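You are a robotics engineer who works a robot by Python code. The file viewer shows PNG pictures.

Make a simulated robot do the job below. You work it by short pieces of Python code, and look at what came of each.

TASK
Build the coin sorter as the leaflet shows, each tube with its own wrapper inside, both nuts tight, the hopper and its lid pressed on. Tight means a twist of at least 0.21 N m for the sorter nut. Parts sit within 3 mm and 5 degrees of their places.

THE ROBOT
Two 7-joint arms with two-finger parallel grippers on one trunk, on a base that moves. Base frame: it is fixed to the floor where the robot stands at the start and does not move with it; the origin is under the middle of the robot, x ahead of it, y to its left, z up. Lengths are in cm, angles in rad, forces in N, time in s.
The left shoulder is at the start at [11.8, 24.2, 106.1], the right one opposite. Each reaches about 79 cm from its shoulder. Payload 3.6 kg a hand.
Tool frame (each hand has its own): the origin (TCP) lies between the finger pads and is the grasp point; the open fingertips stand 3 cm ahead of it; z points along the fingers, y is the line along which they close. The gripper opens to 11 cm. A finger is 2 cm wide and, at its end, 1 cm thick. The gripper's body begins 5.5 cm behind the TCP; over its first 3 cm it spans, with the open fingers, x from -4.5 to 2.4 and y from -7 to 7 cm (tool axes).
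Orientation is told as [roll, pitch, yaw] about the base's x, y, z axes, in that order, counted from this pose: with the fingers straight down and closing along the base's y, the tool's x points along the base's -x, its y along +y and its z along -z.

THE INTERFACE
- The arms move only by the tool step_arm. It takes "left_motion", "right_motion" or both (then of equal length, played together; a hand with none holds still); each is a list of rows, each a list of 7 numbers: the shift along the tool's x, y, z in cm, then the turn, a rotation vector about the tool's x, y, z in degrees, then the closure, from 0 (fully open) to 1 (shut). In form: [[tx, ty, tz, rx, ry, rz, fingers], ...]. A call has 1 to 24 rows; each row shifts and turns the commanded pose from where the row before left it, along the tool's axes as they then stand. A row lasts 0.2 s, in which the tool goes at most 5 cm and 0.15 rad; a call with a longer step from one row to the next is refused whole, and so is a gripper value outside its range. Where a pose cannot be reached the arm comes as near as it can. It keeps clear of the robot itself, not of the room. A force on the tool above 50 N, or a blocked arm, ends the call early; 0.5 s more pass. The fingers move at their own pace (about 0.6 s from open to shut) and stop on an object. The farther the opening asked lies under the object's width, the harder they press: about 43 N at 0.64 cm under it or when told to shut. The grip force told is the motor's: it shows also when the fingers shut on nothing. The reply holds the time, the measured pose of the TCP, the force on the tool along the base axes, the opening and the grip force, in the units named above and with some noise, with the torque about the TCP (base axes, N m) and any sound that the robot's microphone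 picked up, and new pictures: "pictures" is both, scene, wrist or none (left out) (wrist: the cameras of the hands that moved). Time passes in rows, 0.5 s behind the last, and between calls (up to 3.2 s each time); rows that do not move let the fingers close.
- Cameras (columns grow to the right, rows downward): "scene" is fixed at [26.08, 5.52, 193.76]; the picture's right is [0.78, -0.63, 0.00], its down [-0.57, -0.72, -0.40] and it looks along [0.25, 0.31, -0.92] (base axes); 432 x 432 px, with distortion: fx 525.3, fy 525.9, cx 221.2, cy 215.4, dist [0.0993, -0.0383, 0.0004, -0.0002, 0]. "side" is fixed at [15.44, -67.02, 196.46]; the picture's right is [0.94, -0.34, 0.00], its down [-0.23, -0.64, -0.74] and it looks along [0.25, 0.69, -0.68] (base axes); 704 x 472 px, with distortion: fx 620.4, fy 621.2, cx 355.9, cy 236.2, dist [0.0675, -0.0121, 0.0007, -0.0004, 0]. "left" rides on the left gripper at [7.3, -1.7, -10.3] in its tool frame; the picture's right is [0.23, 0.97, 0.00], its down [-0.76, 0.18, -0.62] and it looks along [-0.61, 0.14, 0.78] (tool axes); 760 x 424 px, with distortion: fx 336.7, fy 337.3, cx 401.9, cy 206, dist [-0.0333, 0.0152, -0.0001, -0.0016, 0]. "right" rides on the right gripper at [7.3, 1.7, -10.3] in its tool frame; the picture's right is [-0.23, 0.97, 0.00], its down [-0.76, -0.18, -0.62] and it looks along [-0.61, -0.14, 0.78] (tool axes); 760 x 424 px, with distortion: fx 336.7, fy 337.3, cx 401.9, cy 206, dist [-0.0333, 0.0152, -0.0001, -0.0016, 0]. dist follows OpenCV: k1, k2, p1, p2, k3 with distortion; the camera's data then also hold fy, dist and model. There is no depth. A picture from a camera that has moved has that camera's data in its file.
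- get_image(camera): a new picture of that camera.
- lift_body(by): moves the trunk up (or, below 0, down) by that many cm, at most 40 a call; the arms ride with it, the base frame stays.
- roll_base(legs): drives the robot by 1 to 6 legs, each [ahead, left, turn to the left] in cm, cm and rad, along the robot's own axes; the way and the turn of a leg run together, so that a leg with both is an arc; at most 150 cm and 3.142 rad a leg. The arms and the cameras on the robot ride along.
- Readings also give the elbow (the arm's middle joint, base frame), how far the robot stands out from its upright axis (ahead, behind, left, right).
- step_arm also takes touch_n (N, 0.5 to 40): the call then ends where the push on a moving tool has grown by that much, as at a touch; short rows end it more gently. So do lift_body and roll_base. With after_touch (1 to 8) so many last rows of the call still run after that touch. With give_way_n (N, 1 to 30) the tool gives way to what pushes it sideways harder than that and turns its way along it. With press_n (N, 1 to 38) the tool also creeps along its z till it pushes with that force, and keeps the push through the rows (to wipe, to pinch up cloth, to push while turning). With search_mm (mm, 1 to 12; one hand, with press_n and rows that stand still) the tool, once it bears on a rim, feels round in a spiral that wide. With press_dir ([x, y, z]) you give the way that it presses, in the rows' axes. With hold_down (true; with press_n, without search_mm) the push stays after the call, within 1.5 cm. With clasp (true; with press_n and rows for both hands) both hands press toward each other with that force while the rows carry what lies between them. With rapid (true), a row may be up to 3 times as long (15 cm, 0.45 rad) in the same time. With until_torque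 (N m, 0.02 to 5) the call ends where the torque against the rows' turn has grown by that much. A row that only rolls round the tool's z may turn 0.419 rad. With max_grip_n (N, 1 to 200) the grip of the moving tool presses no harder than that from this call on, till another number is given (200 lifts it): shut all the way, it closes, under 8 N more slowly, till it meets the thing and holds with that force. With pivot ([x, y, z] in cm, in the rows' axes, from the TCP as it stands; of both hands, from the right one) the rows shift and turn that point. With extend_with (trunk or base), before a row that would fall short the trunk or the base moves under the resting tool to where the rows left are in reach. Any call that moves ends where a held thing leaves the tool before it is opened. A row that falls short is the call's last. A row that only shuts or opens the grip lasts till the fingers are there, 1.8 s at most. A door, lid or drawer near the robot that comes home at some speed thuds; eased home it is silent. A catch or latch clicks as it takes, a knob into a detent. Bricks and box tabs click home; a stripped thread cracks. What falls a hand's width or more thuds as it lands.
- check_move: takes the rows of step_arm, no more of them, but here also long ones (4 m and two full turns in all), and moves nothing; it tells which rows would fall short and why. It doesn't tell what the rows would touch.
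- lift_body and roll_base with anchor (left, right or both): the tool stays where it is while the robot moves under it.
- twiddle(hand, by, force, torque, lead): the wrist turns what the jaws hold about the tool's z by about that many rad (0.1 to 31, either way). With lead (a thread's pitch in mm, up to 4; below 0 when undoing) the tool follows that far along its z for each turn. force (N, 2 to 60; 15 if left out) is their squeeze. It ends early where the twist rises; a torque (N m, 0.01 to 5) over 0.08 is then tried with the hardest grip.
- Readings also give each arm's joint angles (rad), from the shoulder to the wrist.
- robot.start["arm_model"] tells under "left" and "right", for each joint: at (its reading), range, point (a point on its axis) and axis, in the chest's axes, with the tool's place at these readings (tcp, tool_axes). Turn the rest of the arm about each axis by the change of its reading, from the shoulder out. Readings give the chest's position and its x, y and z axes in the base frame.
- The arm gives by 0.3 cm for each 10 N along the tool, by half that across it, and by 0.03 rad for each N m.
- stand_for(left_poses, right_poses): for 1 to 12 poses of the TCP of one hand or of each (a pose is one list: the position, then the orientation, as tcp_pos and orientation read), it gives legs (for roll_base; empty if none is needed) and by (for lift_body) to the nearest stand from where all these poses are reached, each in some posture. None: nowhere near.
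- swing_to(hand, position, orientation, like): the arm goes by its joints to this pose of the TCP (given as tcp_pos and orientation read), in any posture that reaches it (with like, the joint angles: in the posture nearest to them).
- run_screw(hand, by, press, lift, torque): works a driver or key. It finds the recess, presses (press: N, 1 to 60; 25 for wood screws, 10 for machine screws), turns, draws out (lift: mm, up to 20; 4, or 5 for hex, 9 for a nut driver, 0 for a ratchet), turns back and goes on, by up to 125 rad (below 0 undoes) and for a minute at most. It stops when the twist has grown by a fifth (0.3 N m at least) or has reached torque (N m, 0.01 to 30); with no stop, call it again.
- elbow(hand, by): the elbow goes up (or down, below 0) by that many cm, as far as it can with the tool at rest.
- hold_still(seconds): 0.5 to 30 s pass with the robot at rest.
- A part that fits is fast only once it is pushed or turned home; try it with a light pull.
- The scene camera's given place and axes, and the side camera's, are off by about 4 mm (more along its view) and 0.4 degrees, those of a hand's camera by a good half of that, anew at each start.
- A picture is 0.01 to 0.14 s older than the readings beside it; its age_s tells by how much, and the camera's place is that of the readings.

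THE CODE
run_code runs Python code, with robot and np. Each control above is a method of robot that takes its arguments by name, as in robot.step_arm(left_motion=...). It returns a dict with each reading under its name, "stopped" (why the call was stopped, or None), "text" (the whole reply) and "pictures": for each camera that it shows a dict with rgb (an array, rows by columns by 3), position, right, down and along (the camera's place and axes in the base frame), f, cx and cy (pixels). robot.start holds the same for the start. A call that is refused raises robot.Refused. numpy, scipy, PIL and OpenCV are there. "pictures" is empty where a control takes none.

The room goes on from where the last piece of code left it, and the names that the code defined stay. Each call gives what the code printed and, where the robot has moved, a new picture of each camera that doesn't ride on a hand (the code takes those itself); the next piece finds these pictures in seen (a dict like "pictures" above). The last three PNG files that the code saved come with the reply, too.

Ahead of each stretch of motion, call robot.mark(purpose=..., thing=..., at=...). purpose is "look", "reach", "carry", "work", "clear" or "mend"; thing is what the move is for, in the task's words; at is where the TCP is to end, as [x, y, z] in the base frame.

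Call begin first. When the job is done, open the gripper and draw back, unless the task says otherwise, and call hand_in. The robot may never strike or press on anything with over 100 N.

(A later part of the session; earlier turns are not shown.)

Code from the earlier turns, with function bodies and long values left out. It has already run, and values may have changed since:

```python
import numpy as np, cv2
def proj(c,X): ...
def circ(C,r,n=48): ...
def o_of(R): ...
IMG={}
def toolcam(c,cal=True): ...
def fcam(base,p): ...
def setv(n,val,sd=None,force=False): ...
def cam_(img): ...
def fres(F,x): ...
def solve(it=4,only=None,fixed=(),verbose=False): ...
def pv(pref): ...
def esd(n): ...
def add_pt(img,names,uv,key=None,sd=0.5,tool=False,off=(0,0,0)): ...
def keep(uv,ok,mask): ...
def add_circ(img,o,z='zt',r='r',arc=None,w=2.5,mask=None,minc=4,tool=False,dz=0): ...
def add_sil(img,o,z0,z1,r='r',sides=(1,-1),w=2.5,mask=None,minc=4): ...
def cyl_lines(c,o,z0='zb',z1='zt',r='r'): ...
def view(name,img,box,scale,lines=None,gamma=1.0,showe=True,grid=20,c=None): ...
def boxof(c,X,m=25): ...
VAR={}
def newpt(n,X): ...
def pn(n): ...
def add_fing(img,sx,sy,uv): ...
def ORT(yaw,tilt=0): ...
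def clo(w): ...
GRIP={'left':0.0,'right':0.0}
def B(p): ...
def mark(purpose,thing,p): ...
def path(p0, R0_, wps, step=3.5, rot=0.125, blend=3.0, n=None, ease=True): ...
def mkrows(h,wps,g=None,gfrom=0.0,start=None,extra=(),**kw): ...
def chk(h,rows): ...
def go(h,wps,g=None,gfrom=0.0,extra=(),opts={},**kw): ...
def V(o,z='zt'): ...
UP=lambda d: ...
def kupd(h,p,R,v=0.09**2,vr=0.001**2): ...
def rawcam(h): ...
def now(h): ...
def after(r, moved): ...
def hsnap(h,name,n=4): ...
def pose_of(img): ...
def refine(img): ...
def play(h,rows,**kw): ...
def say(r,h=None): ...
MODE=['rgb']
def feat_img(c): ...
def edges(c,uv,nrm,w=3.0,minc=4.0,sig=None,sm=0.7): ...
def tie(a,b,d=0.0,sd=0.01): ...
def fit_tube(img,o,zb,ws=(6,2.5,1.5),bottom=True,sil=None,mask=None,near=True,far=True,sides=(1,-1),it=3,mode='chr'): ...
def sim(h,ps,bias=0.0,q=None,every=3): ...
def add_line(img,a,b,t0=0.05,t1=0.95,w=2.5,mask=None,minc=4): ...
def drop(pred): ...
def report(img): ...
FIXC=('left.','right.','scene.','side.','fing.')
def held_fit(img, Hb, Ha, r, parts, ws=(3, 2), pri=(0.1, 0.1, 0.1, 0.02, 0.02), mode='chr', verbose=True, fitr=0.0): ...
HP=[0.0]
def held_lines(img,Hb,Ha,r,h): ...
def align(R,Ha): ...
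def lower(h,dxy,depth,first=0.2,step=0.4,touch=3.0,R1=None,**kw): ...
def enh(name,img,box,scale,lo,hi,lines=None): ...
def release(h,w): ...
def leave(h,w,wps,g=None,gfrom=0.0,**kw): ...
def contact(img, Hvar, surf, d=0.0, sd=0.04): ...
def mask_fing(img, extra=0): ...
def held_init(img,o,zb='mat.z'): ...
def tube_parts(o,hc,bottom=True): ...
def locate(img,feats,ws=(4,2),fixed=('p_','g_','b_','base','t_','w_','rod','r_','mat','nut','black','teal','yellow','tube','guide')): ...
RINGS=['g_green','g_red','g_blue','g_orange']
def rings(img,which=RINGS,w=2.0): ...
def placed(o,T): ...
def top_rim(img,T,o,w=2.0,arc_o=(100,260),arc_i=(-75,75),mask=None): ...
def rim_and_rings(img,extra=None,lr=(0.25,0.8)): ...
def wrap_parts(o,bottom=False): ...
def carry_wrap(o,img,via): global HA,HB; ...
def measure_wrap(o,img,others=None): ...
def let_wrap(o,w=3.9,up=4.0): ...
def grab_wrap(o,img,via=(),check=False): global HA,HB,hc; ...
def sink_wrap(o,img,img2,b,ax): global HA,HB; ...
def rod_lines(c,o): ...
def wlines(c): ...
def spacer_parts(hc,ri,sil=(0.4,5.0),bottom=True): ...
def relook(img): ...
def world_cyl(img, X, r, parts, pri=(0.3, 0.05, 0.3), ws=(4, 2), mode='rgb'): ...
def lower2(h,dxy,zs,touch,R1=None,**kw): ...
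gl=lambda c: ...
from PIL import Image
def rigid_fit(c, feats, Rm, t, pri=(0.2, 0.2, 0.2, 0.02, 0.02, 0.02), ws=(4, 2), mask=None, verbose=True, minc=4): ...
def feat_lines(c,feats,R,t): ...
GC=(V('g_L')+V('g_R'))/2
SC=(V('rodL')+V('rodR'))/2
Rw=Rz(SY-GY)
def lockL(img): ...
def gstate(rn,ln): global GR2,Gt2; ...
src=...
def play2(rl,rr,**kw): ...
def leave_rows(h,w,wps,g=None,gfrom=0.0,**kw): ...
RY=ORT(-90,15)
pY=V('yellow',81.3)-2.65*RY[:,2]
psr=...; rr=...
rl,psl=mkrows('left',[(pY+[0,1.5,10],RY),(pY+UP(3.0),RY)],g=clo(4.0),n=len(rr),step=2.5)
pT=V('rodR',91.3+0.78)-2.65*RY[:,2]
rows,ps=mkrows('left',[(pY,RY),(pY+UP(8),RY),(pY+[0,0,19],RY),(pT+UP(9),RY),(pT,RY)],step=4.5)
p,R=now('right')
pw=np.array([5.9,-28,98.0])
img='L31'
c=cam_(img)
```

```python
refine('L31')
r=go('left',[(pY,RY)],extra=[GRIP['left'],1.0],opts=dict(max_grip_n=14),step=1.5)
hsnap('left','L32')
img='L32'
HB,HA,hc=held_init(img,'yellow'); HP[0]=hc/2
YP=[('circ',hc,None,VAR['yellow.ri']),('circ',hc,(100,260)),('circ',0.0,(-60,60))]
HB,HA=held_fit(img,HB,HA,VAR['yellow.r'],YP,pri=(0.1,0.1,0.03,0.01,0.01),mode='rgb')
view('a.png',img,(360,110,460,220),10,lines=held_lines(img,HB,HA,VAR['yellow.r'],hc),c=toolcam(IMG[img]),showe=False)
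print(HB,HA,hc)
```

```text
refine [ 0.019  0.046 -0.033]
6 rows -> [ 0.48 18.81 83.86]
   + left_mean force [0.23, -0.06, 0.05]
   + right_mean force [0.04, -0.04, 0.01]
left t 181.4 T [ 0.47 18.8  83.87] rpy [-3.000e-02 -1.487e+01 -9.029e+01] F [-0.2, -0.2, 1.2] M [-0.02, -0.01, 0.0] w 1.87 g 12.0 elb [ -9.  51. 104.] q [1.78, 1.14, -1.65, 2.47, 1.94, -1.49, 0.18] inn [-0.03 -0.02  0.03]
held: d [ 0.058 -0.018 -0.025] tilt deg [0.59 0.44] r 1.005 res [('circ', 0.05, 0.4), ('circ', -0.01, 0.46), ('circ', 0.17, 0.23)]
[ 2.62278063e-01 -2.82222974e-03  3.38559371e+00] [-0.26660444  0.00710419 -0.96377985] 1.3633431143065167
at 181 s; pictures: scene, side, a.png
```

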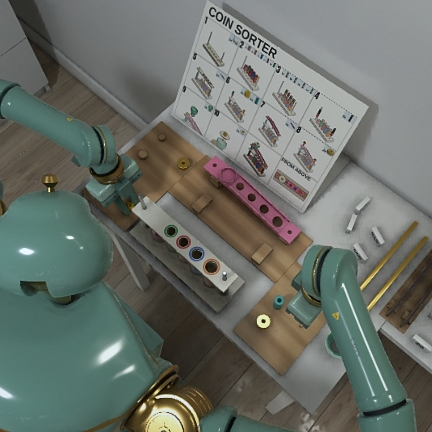

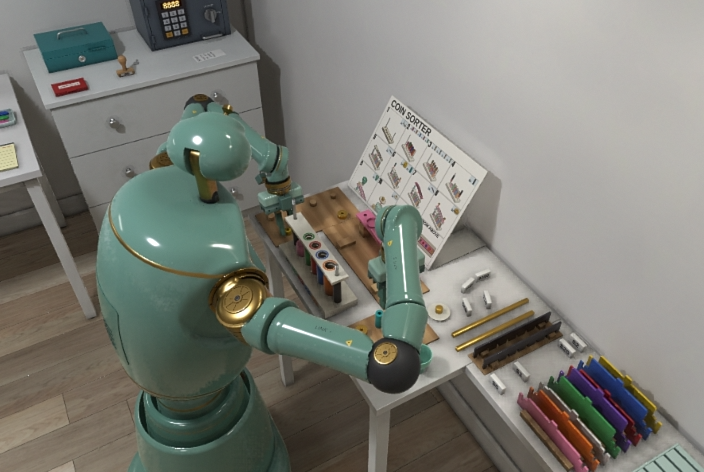

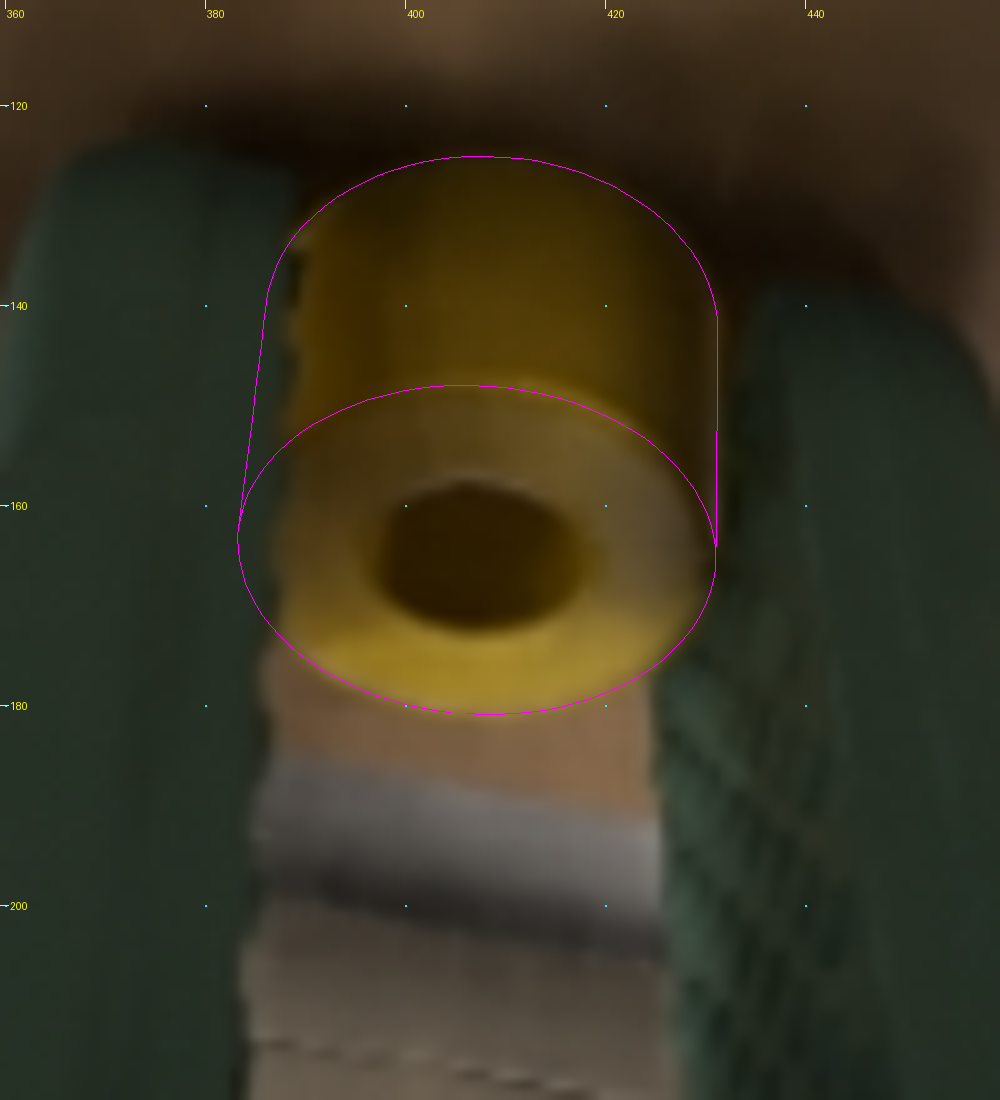

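```python
p,R=now('left'); R1=RY
p1=V('rodR')+UP(0.8)-R1@HB; print(p1)
mark('carry','yellow spacer',p1-UP(4.3))
wps=[(p+UP(14),R),(np.array([0.4,16.0,104.0]),R1),(p1+[0,5,3.5],R1),(p1+UP(1.5),R1),(p1,R1)]
rows,ps=mkrows('left',wps); print(np.round([q[0] for q in ps],1))
r=go('left',wps)
hsnap('left','L33'); img='L33'
HB,HA=held_fit(img,HB,HA,VAR['yellow.r'],YP,pri=(0.1,0.1,0.03,0.01,0.01),mode='rgb')
c=cam_(img); p,R=pose_of(img)
Image.fromarray(np.uint8(np.clip(IMG[img]['rgb'],0,255))).resize((1520,848),Image.LANCZOS).save('a.png')
view('b.png',img,(350,50,470,200),8,lines=rod_lines(c,'rodR')+held_lines(img,HB,HA,VAR['yellow.r'],hc),showe=False)
print(p+R@HB,V('rodR'))
```

```text
[  0.23040416 -11.05790328  98.90015982]
[[  0.5  18.8  85. ]
 [  0.5  18.8  88.2]
 [  0.5  18.8  91.6]
 [  0.5  18.8  95. ]
 [  0.5  18.5  98.4]
 [  0.4  17.1 101.5]
 [  0.4  15.2 103.7]
 [  0.4  11.9 103.7]
 [  0.3   8.5 103.5]
 [  0.3   5.  103.2]
 [  0.3   1.6 103. ]
 [  0.3  -1.8 102.7]
 [  0.2  -5.2 102.4]
 [  0.2  -8.5 101.4]
 [  0.2 -10.8  99.9]
 [  0.2 -11.1  98.9]]
16 rows -> [  0.23 -11.06  98.9 ]
left t 185.1 T [  0.25 -11.07  98.98] rpy [ 1.000e-02 -1.515e+01 -8.974e+01] F [0.8, 0.2, -0.1] M [-0.01, 0.0, -0.04] w 1.87 g 12.0 elb [  4.  23. 118.] q [2.23, 0.06, -1.54, 1.86, 2.32, -1.48, 0.68] inn [ 0.02 -0.02  0.1 ]
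held: d [-0.025  0.023  0.036] tilt deg [0.13 0.25] r 1.004 res [('circ', 0.06, 0.45), ('circ', -0.34, 1.04), ('circ', -0.24, 0.73)]
[  0.26972485 -11.73820091  95.6160143 ] [  0.22758193 -11.68081826  94.76204485]
at 185 s; pictures: scene, side, a.png, b.png
```

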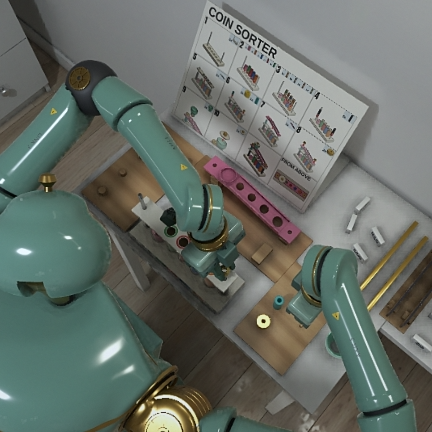

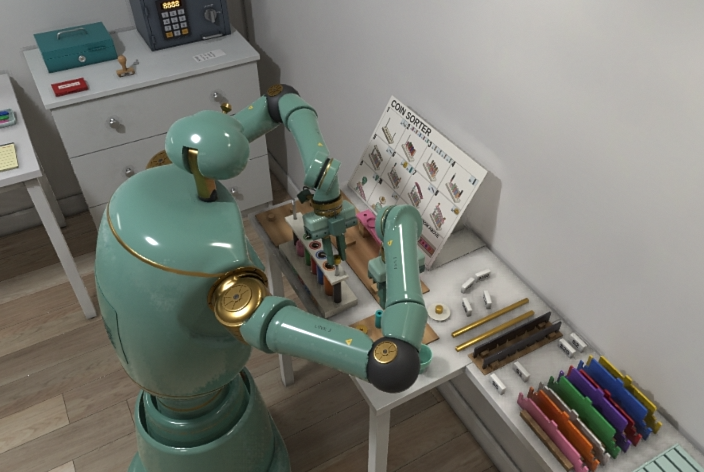

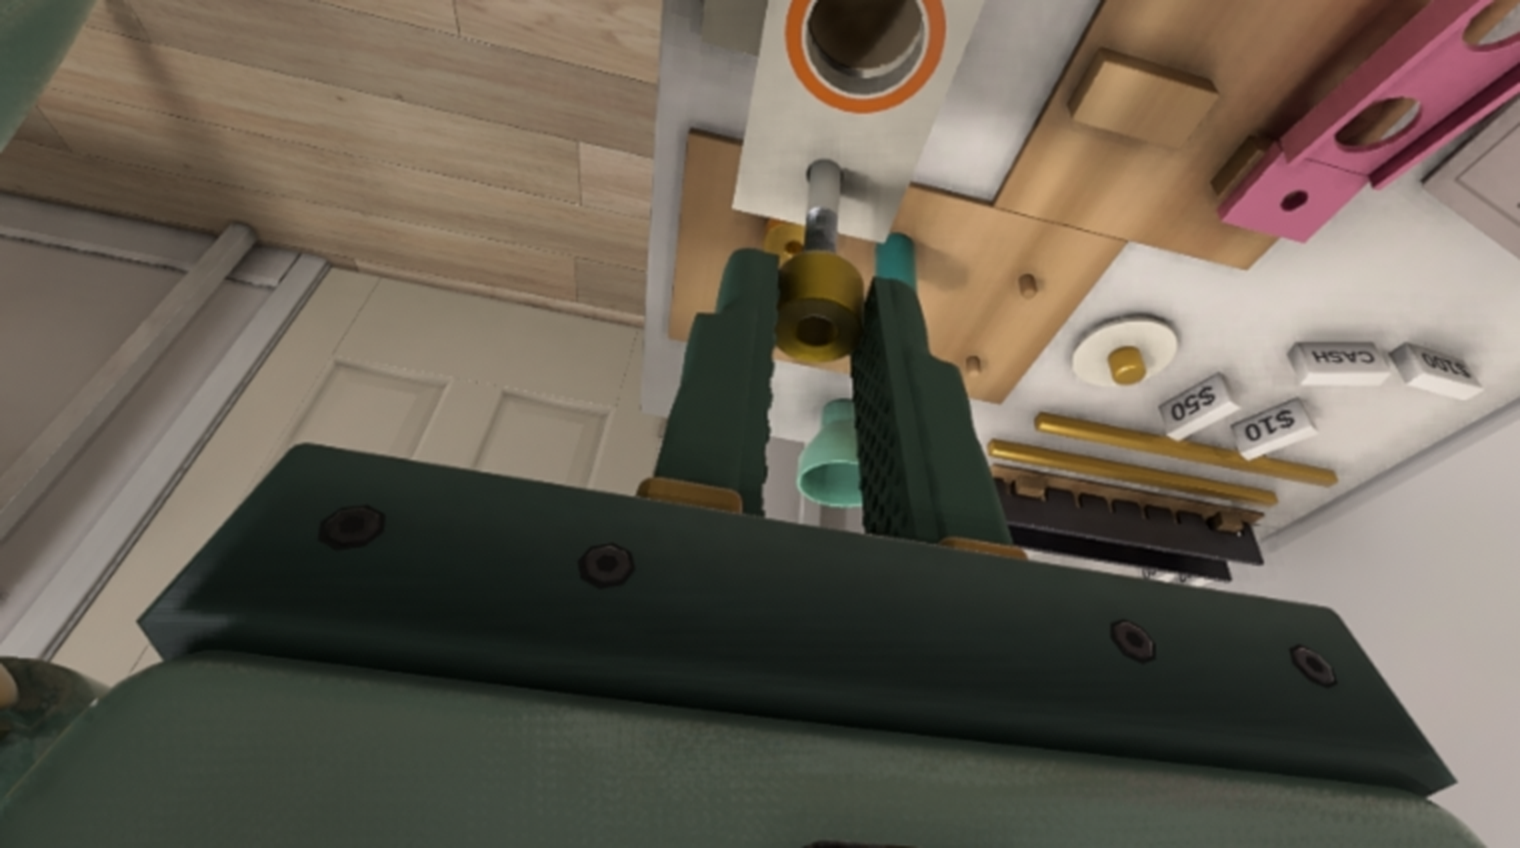

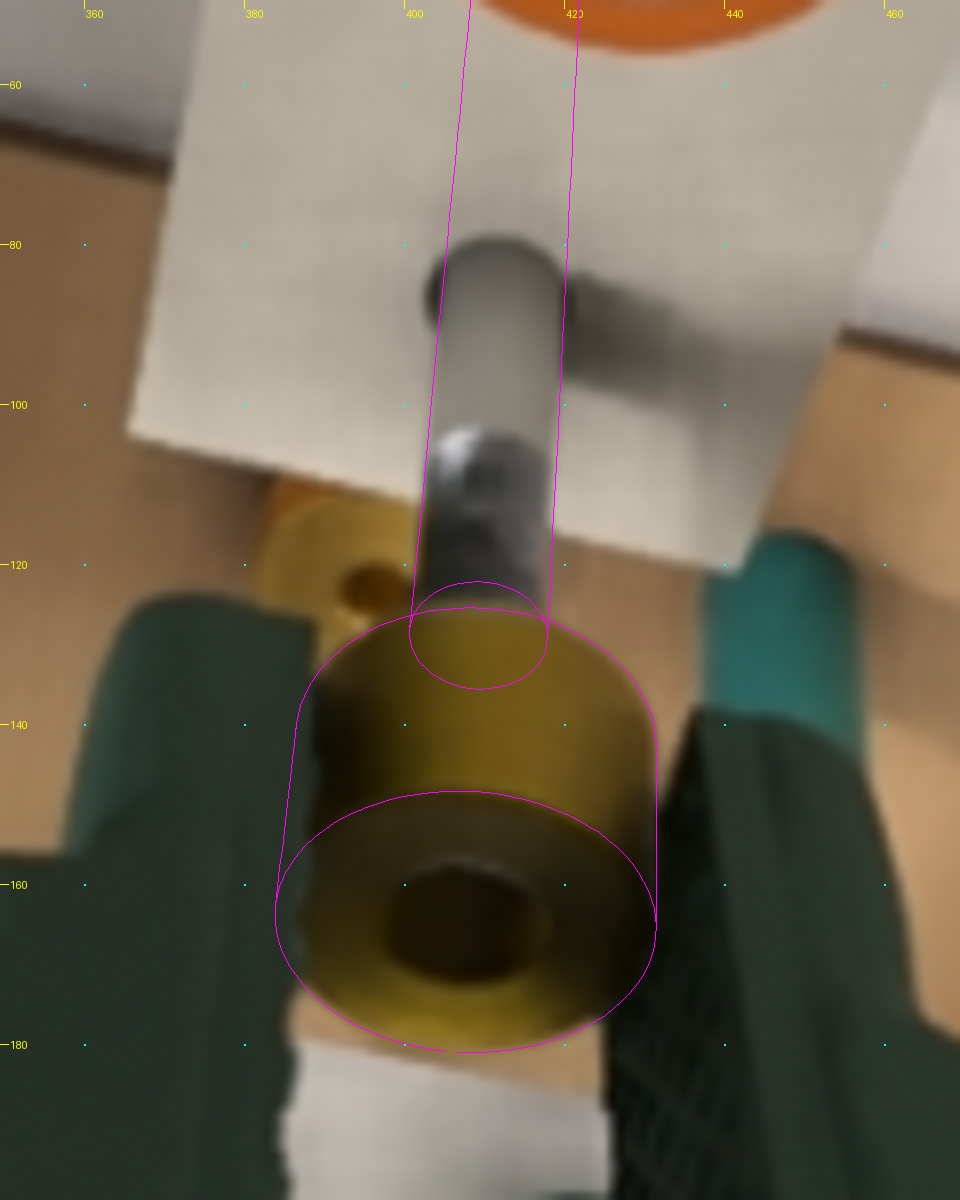

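```python
PC=np.array([SC[0],SC[1],91.29])
for n in RINGS+['g_L','g_R','gc_FR','gc_NR','gc_FL','gc_NL']:
    X=Rw@(V(n)-GC)+PC; m='p'+n[1:]
    for k,x in zip(['u','v','zt'],X): setv(f'{m}.{k}',x,0.04,force=True)
    for k in ('ro','r'):
        if f'{n}.{k}' in VAR: setv(f'{m}.{k}',VAR[f'{n}.{k}'],0.002,force=True)
PR=['p'+n[1:] for n in RINGS]
WORLD=FIXC+('g_','gc_','b_','yellow','nut','r_','rc_','rod','p_','pc_','teal')
img='L33'; mk=mask_fing(img)
for w in (3,1.5):
    MODE[0]='chr'; add_circ(img,'p_orange',r='ro',w=w,minc=10); MODE[0]='rgb'
    add_line(img,'pc_NR','pc_NL',0.01,0.3,w=w,mask=mk); add_line(img,'pc_FR','pc_FL',0.02,0.3,w=w,mask=mk); add_line(img,'pc_NR','pc_FR',0.03,0.35,w=w,mask=mk)
    add_sil(img,'rodR',91.9,94.2,r='rod.r',w=w); add_circ(img,'r_R',w=w); add_line(img,'rc_NR','rc_FR',w=w)
    solve(3,only=lambda k:k[0]==img,fixed=WORLD)
report(img); pv(img)
p,R=pose_of(img); print(p+R@HB,V('rodR'),np.degrees((R@HA)[:2]))
view('a.png',img,(330,0,700,200),4)
```

```text
L33 {'c:p_orange:zt:ro': (56, 0.13, 0.28), 'l:pc_NR:pc_NL': (32, 0.57, 0.58), 'l:pc_FR:pc_FL': (37, -0.36, 0.4), 'l:pc_NR:pc_FR': (8, -0.04, 0.09), 's:rodR:rod.r:1': (14, -0.02, 0.32), 's:rodR:rod.r:-1': (13, -0.15, 0.52), 'c:r_R:zt:r': (16, 0.11, 0.3), 'l:rc_NR:rc_FR': (12, 0.08, 0.42)}
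L33 n0=0.063(0.012) n1=-0.088(0.017) n2=-0.070(0.023) n3=0.000(0.001) n4=-0.003(0.001) n5=0.000(0.001)
[  0.2650025  -11.62412918  95.5823968 ] [  0.22758193 -11.68081826  94.76204485] [ 0.72874463 -0.43683464]
at 185 s; pictures: a.png
```

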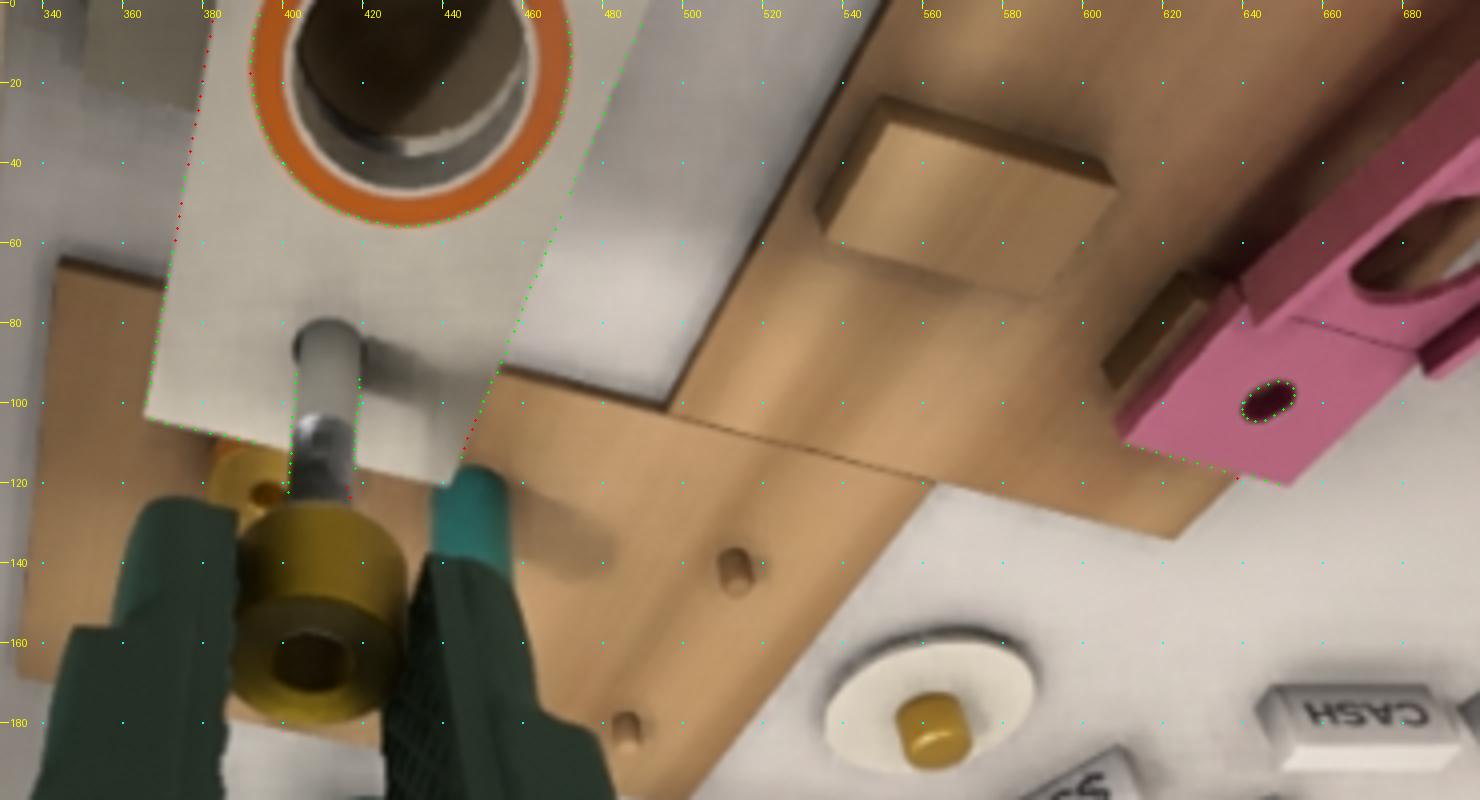

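```python
mark('carry','yellow spacer',p1-UP(4.3))
r=lower2('left',(-0.03,-0.01),[0.3,0.6,0.85,1.1,1.5,2.0,2.5,3.0,3.5,3.85,4.1,4.3,4.5,4.7],3.5)
hsnap('left','L34'); img='L34'
HB2,HA2=held_fit(img,HB,HA,VAR['yellow.r'],YP,pri=(0.1,0.1,0.1,0.02,0.02),mode='rgb')
p,R=pose_of(img); print(p+R@HB2)
view('b.png',img,(350,50,470,220),6,lines=rod_lines(cam_(img),'rodR'),showe=False)
```

```text
+ stopped in row 14 (left hand) the force on the tool changed by as much as was asked; the commanded pose now lies on the row's line, as far along as the tool got
   STOPPED stopped in row 14 (left hand): the force on the tool changed by as much as was asked; the commanded pose now lies on the row's line, as far along as the tool got
left t 188.4 T [  0.29 -11.16  94.68] rpy [-1.000e-02 -1.524e+01 -8.976e+01] F [0.1, 0.0, 1.0] M [-0.01, 0.02, 0.03] w 1.87 g 11.8 elb [  5.  23. 115.] q [2.15, 0.05, -1.61, 1.9, 2.18, -1.42, 0.69] inn [ 0.02 -0.02  0.1 ]
went [ 0.05 -0.09 -4.3 ]
held: d [-0.05   0.023  0.105] tilt deg [-0.9  -1.96] r 1.004 res [('circ', 0.02, 0.8), ('circ', 0.09, 0.67), ('circ', -0.06, 0.51)]
[  0.33694137 -11.90855962  91.22778064]
at 188 s; pictures: scene, side, b.png
```

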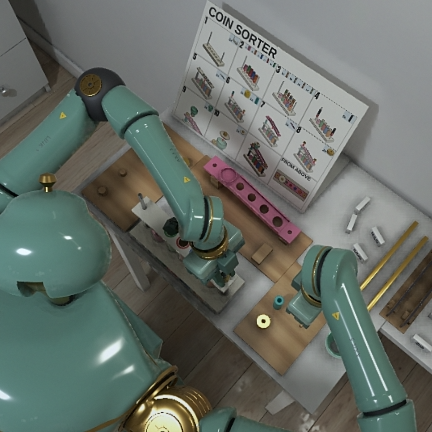

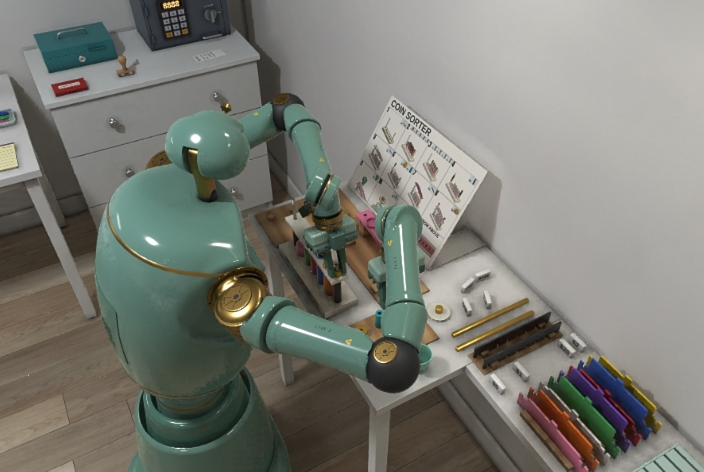

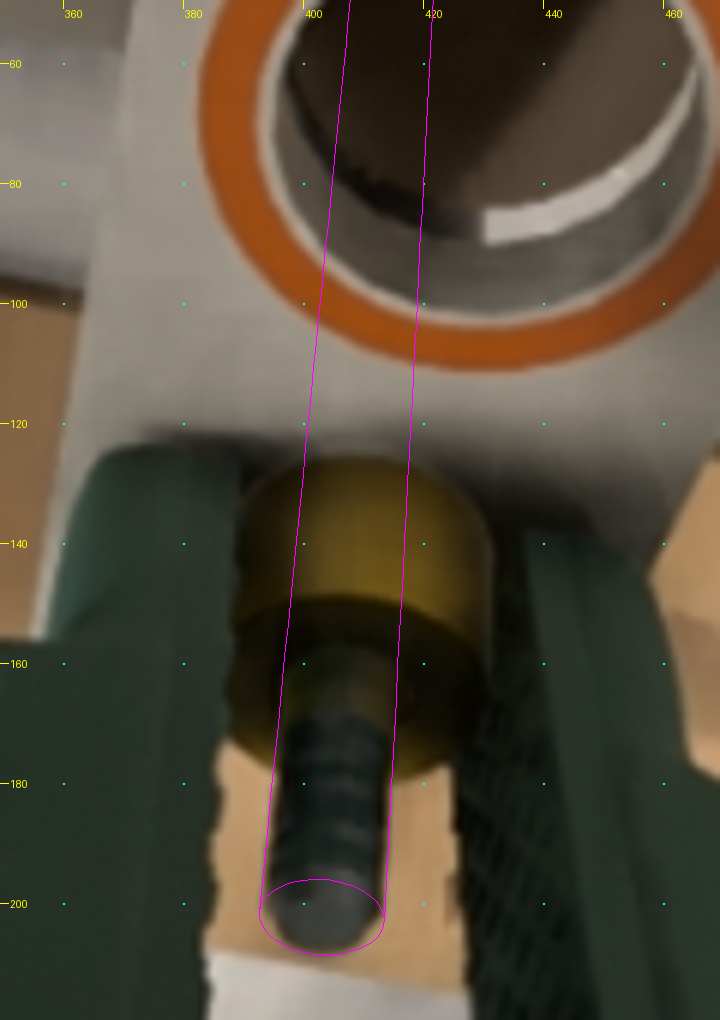

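```python
p,R=now('left'); pk=np.array([0.55,25,103.3])
mark('clear','yellow spacer',pk)
r=leave('left',4.0,[(p+[0,0.6,5.0],R),(np.array([0.3,-4,102.5]),R),(np.array([0.4,15,103.6]),ORT(-90,18)),(pk,ORT(-90,20))],g=clo(5.5),gfrom=0.5)
hsnap('left','L35')
for yaw in (90,115):
    RT=ORT(yaw); pG=V('teal',85.3); pP=V('rodL',85.3+91.29-80.52)
    rows,ps=mkrows('right',[(pG+UP(5),RT),(pG,RT),(pG+UP(10),RT),(np.array([3,-10,104]),RT),(pP+UP(8),RT),(pP,RT)],step=4.5); print(yaw,len(rows)); sim('right',ps); chk('right',rows)
```

```text
14 rows -> [  0.55  25.   103.3 ]
left t 192.1 T [  0.46  25.05 103.36] rpy [  0.31 -19.87 -90.11] F [0.0, 0.4, 0.9] M [-0.03, 0.02, 0.0] w 5.48 g 0.1 elb [-15.  53. 110.] q [2.23, 1.33, -1.4, 2.28, 2.82, -1.96, 0.14] inn [-0.1   0.06  0.07]
90 17
0 [  5.9 -27.1  96.9] [ 2.16  1.11 -1.59  2.2  -2.03  2.11  1.95] 0.0 elb [ -9. -51. 111.] wr [  6. -27. 116.]
3 [  5.9 -22.   86.3] [ 1.88  0.97 -1.65  2.25 -2.17  1.84  2.27] 0.0 elb [ -5. -49. 107.] wr [  6. -22. 105.]
6 [  5.3 -19.5  97.1] [ 2.11  0.88 -1.51  2.21 -1.98  2.06  2.22] 0.0 elb [ -4. -47. 112.] wr [  5. -20. 116.]
9 [  2.8  -8.5 104. ] [ 2.21  0.49 -1.38  2.05 -1.86  2.15  2.45] 0.0 elb [  2. -37. 117.] wr [  3.  -9. 123.]
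12 [  1.1   4.8 104. ] [ 2.21  0.06 -1.37  1.76 -1.89  2.11  2.61] 0.0 elb [  4. -24. 118.] wr [  1.   5. 123.]
15 [ 0.2 11.3 97.6] [ 2.1  -0.15 -1.45  1.65 -1.98  2.    2.72] 0.0 elb [  4. -17. 114.] wr [  0.  11. 117.]
16 [ 0.2 11.3 96.1] [ 2.07 -0.15 -1.47  1.66 -2.    1.97  2.75] 0.0 elb [  5. -17. 113.] wr [  0.  11. 115.]
115 19
0 [  5.9 -27.5  97.4] [ 2.18  1.11 -1.59  2.19 -2.03  2.12  1.89] 0.0 elb [-10. -51. 112.] wr [  6. -27. 116.]
3 [  5.9 -22.7  91.1] [ 2.02  0.99 -1.63  2.25 -2.06  1.92  1.81] 0.0 elb [ -6. -49. 110.] wr [  6. -23. 110.]
6 [  5.9 -22.   91.5] [ 2.03  0.97 -1.63  2.24 -2.05  1.92  1.78] 0.0 elb [ -5. -49. 110.] wr [  6. -22. 110.]
9 [  4.2 -14.8 100.5] [ 2.19  0.71 -1.48  2.16 -1.88  2.08  1.9 ] 0.0 elb [ -1. -43. 115.] wr [  4. -15. 120.]
12 [  2.1  -3.2 104. ] [ 2.23  0.32 -1.39  1.96 -1.84  2.09  2.12] 0.0 elb [  3. -32. 118.] wr [  2.  -3. 123.]
15 [  0.4   9.6 104. ] [ 2.25 -0.09 -1.4   1.61 -1.86  2.06  2.19] 0.0 elb [  3. -19. 119.] wr [  0.  10. 123.]
18 [ 0.2 11.3 96.1] [ 2.09 -0.14 -1.5   1.66 -1.95  1.93  2.32] 0.0 elb [  4. -17. 114.] wr [  0.  11. 115.]
at 192 s; pictures: scene, side
```

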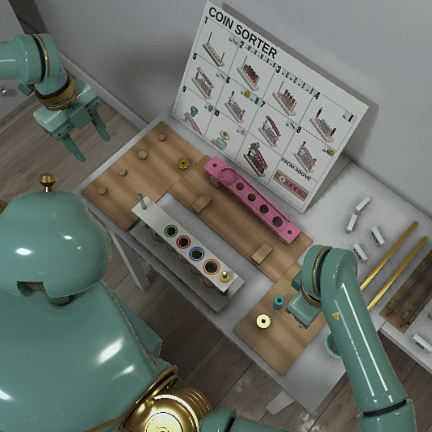

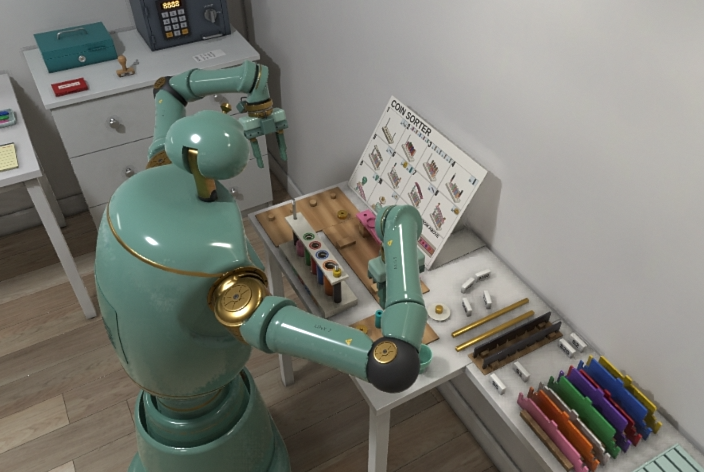

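```python
hsnap('right','R30'); img='R30'; setv('teal.zb',80.52); mk=mask_fing(img)
for w in (3,1.5):
    add_circ(img,'teal',r='ri',w=w); add_circ(img,'teal',arc=(95,265),w=w); add_sil(img,'teal',81,84.5,w=w); add_circ(img,'nut2',w=w,mask=mk,arc=(100,260))
    solve(3,only=lambda k:k[0]==img,fixed=WORLD)
report(img); pv(img); refine(img)
RT=ORT(90); pG=V('teal',85.3)
mark('reach','teal spacer',pG)
r=go('right',[(pG+[0,-0.3,5.5],RT),(pG,RT)],g=clo(3.8),step=2.5)
hsnap('right','R31'); img='R31'; mk=mask_fing(img)
for w in (4,2):
    add_circ(img,'teal',r='ri',w=w); add_sil(img,'teal',81,84.5,w=w,mask=mk); add_circ(img,'teal',z='zb',arc=(-60,60),w=w)
    solve(3,only=lambda k:k[0]==img,fixed=WORLD)
report(img); pv(img); print(pose_of(img)[0]-pG)
view('a.png',img,(250,40,620,270),4,lines=cyl_lines(cam_(img),'teal'))
```

```text
R30 {'c:teal:zt:ri': (16, -0.24, 0.26), 'c:teal:zt:r': (17, -0.04, 0.15), 's:teal:r:1': (9, -0.08, 0.17), 's:teal:r:-1': (9, -0.79, 0.73), 'c:nut2:zt:r': (10, 0.2, 0.42)}
R30 n0=0.077(0.025) n1=-0.021(0.025) n2=0.039(0.042) n3=0.000(0.001) n4=0.001(0.001) n5=-0.000(0.001)
refine [-0.081  0.026 -0.045]
8 rows -> [  5.89 -22.01  85.3 ]
right t 194.1 T [  5.91 -22.02  85.28] rpy [ 8.000e-02 -0.000e+00  8.998e+01] F [0.3, 1.0, 0.2] M [0.03, -0.02, -0.02] w 3.79 g 0.1 elb [ -5. -49. 106.] q [1.84, 0.97, -1.63, 2.25, -2.2, 1.84, 2.27] inn [ 0.03 -0.02 -0.03]
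R31 {'c:teal:zt:ri': (34, 0.21, 0.38), 's:teal:r:1': (20, -0.27, 0.51), 's:teal:r:-1': (20, -1.29, 1.17), 'c:teal:zb:r': (21, 0.25, 0.31)}
R31 n0=0.020(0.014) n1=-0.068(0.014) n2=0.107(0.032) n3=-0.001(0.001) n4=0.000(0.001) n5=-0.000(0.001)
[ 0.0060108   0.00896094 -0.13775409]
at 194 s; pictures: scene, side, a.png
```

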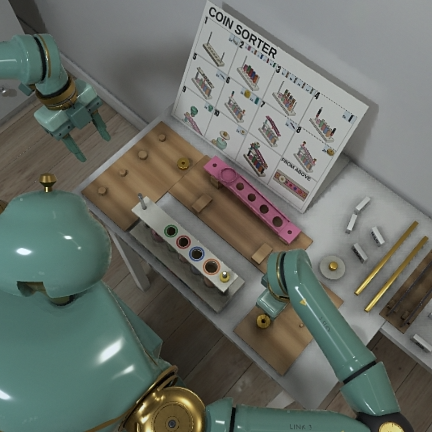

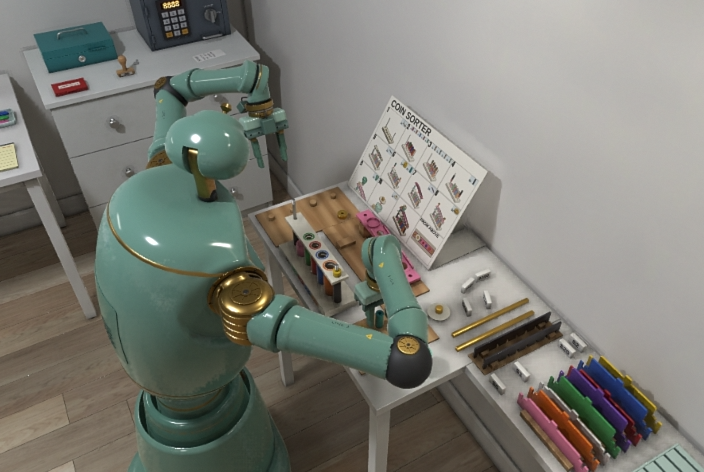

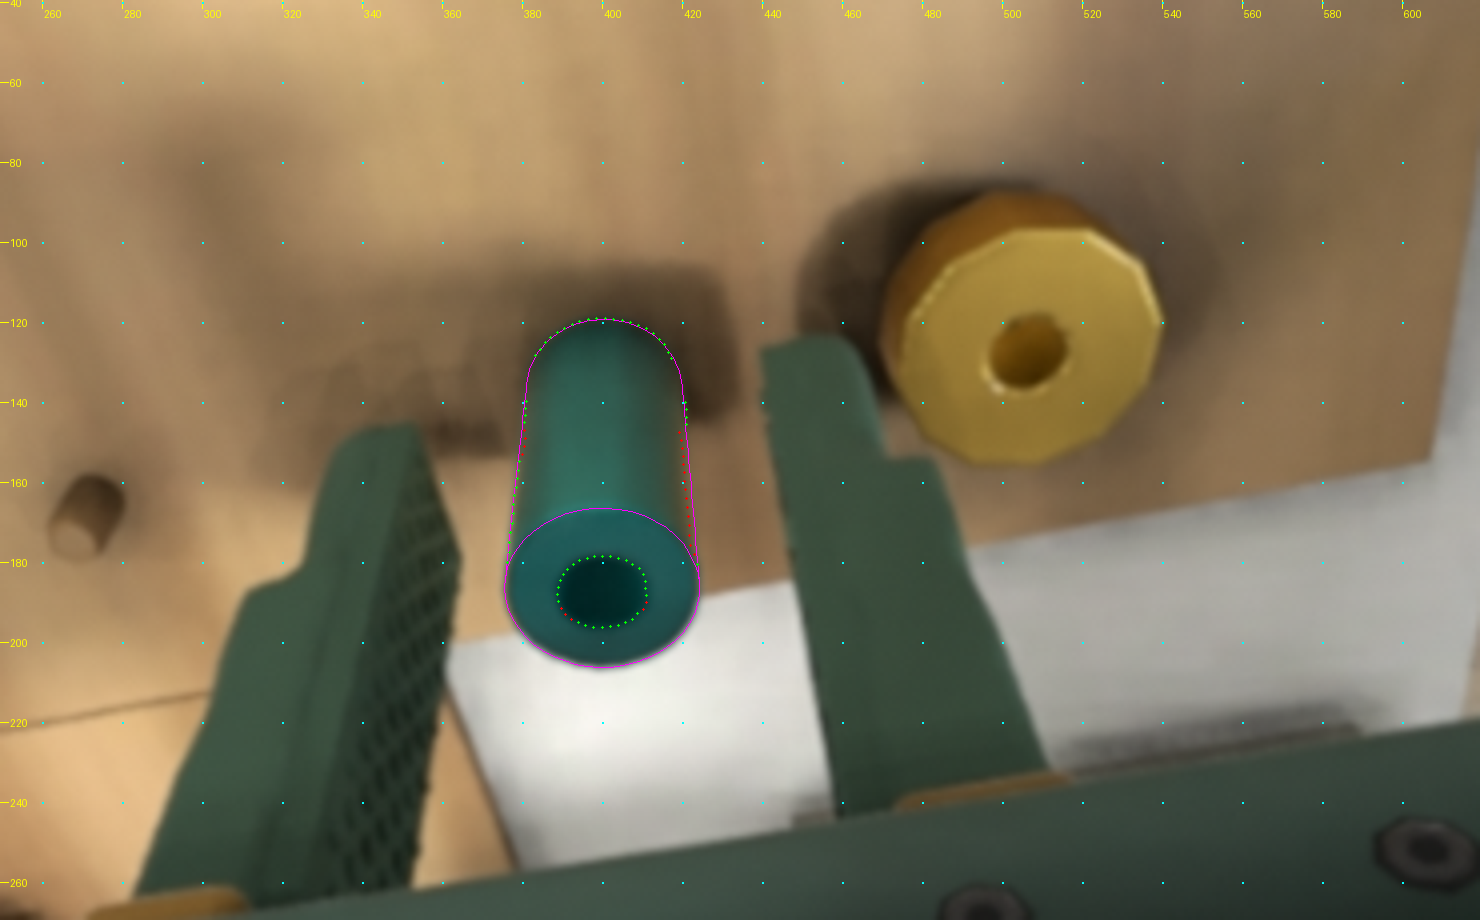

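```python
r=play('right',[[0,0,0,0,0,0,1.0]],max_grip_n=14)
hsnap('right','R32'); img='R32'
VAR['teal.zt']=84.87
HB,HA,hc=held_init(img,'teal'); HP[0]=hc*0.7
TP=[('circ',hc,None,VAR['teal.ri']),('circ',hc,(110,250)),('circ',0.0,(-60,60))]
HB,HA=held_fit(img,HB,HA,VAR['teal.r'],TP,pri=(0.1,0.1,0.04,0.005,0.005),mode='rgb')
print(HB,HA,hc)
p,R=now('right'); R1=align(R,HA); print(np.degrees(o_of(R1)))
p1=V('rodL')+UP(0.8)-R1@HB; print(p1)
mark('carry','teal spacer',p1-UP(7.25))
wps=[(p+UP(9),R),(np.array([4.6,-17.0,101.5]),R1),(np.array([2.5,-4,104.0]),R1),(p1+[0.3,-3.5,1.8],R1),(p1+UP(1.0),R1),(p1,R1)]
rows,ps=mkrows('right',wps); print(np.round([q[0] for q in ps],1))
r=go('right',wps)
hsnap('right','R33'); hsnap('left','L36'); img='R33'
HB,HA=held_fit(img,HB,HA,VAR['teal.r'],TP,pri=(0.1,0.1,0.03,0.01,0.01),mode='rgb')
c=cam_(img); p,R=pose_of(img)
view('a.png',img,(250,0,550,260),4,lines=rod_lines(c,'rodL')+held_lines(img,HB,HA,VAR['teal.r'],hc),showe=False)
X=p+R@HB; print(X,V('rodL'),np.degrees(R@HA)[:2])
c=cam_('L36'); view('b.png','L36',(320,120,430,270),7,lines=rod_lines(c,'rodL')+[proj(c,circ(X,0.98))],showe=False)
```

```text
+ left_mean force [0.1, 0.09, 0.06]
   + right_mean force [0.09, -0.1, 0.37]
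right t 195.9 T [  5.91 -22.01  85.32] rpy [ 1.000e-01 -4.000e-02  8.996e+01] F [0.0, -0.2, 2.1] M [0.01, -0.05, -0.01] w 1.95 g 10.7 elb [ -5. -49. 106.] q [1.84, 0.97, -1.63, 2.25, -2.2, 1.85, 2.26] inn [0.01 0.04 0.1 ]
held: d [-0.065 -0.016  0.003] tilt deg [ 0.16 -0.17] r 0.979 res [('circ', 0.0, 0.59), ('circ', -0.07, 0.49), ('circ', 0.0, 0.17)]
[-6.07608299e-02 -4.15073096e-04  4.80440977e+00] [-0.00337819 -0.00112201 -0.99999366] 4.346639735164928
[-6.42869844e-02 -1.93556628e-01  8.99643827e+01]
[  0.19850995  11.23623057 103.34435516]
[[  5.9 -22.   86.4]
 [  5.9 -22.   89.4]
 [  5.9 -22.   92.7]
 [  5.7 -21.   95.7]
 [  5.2 -19.2  98.4]
 [  4.7 -17.2 100.9]
 [  4.2 -14.3 102. ]
 [  3.7 -11.1 102.6]
 [  3.1  -7.9 103.2]
 [  2.6  -4.7 103.8]
 [  2.1  -1.5 104.2]
 [  1.5   1.7 104.6]
 [  1.    5.  104.9]
 [  0.5   8.2 104.9]
 [  0.2  10.8 104.1]
 [  0.2  11.2 103.3]]
16 rows -> [  0.2   11.24 103.34]
right t 199.5 T [  0.28  11.26 103.22] rpy [-1.500e-01  4.000e-02  8.993e+01] F [-0.6, 0.1, -0.4] M [-0.01, 0.02, 0.01] w 1.95 g 10.6 elb [  3. -17. 118.] q [2.22, -0.15, -1.38, 1.56, -1.92, 2.1, 2.63] inn [ 0.1   0.03 -0.16]
held: d [-0.032  0.002  0.013] tilt deg [-0.06 -0.05] r 0.979 res [('circ', 0.2, 0.59), ('circ', -0.31, 0.61), ('circ', 0.01, 0.48)]
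[ 0.29205724 11.3502595  98.39886825] [ 0.20436352 11.31321764 97.74018156] [-0.03587129  0.17216222]
at 200 s; pictures: scene, side, a.png, b.png
```

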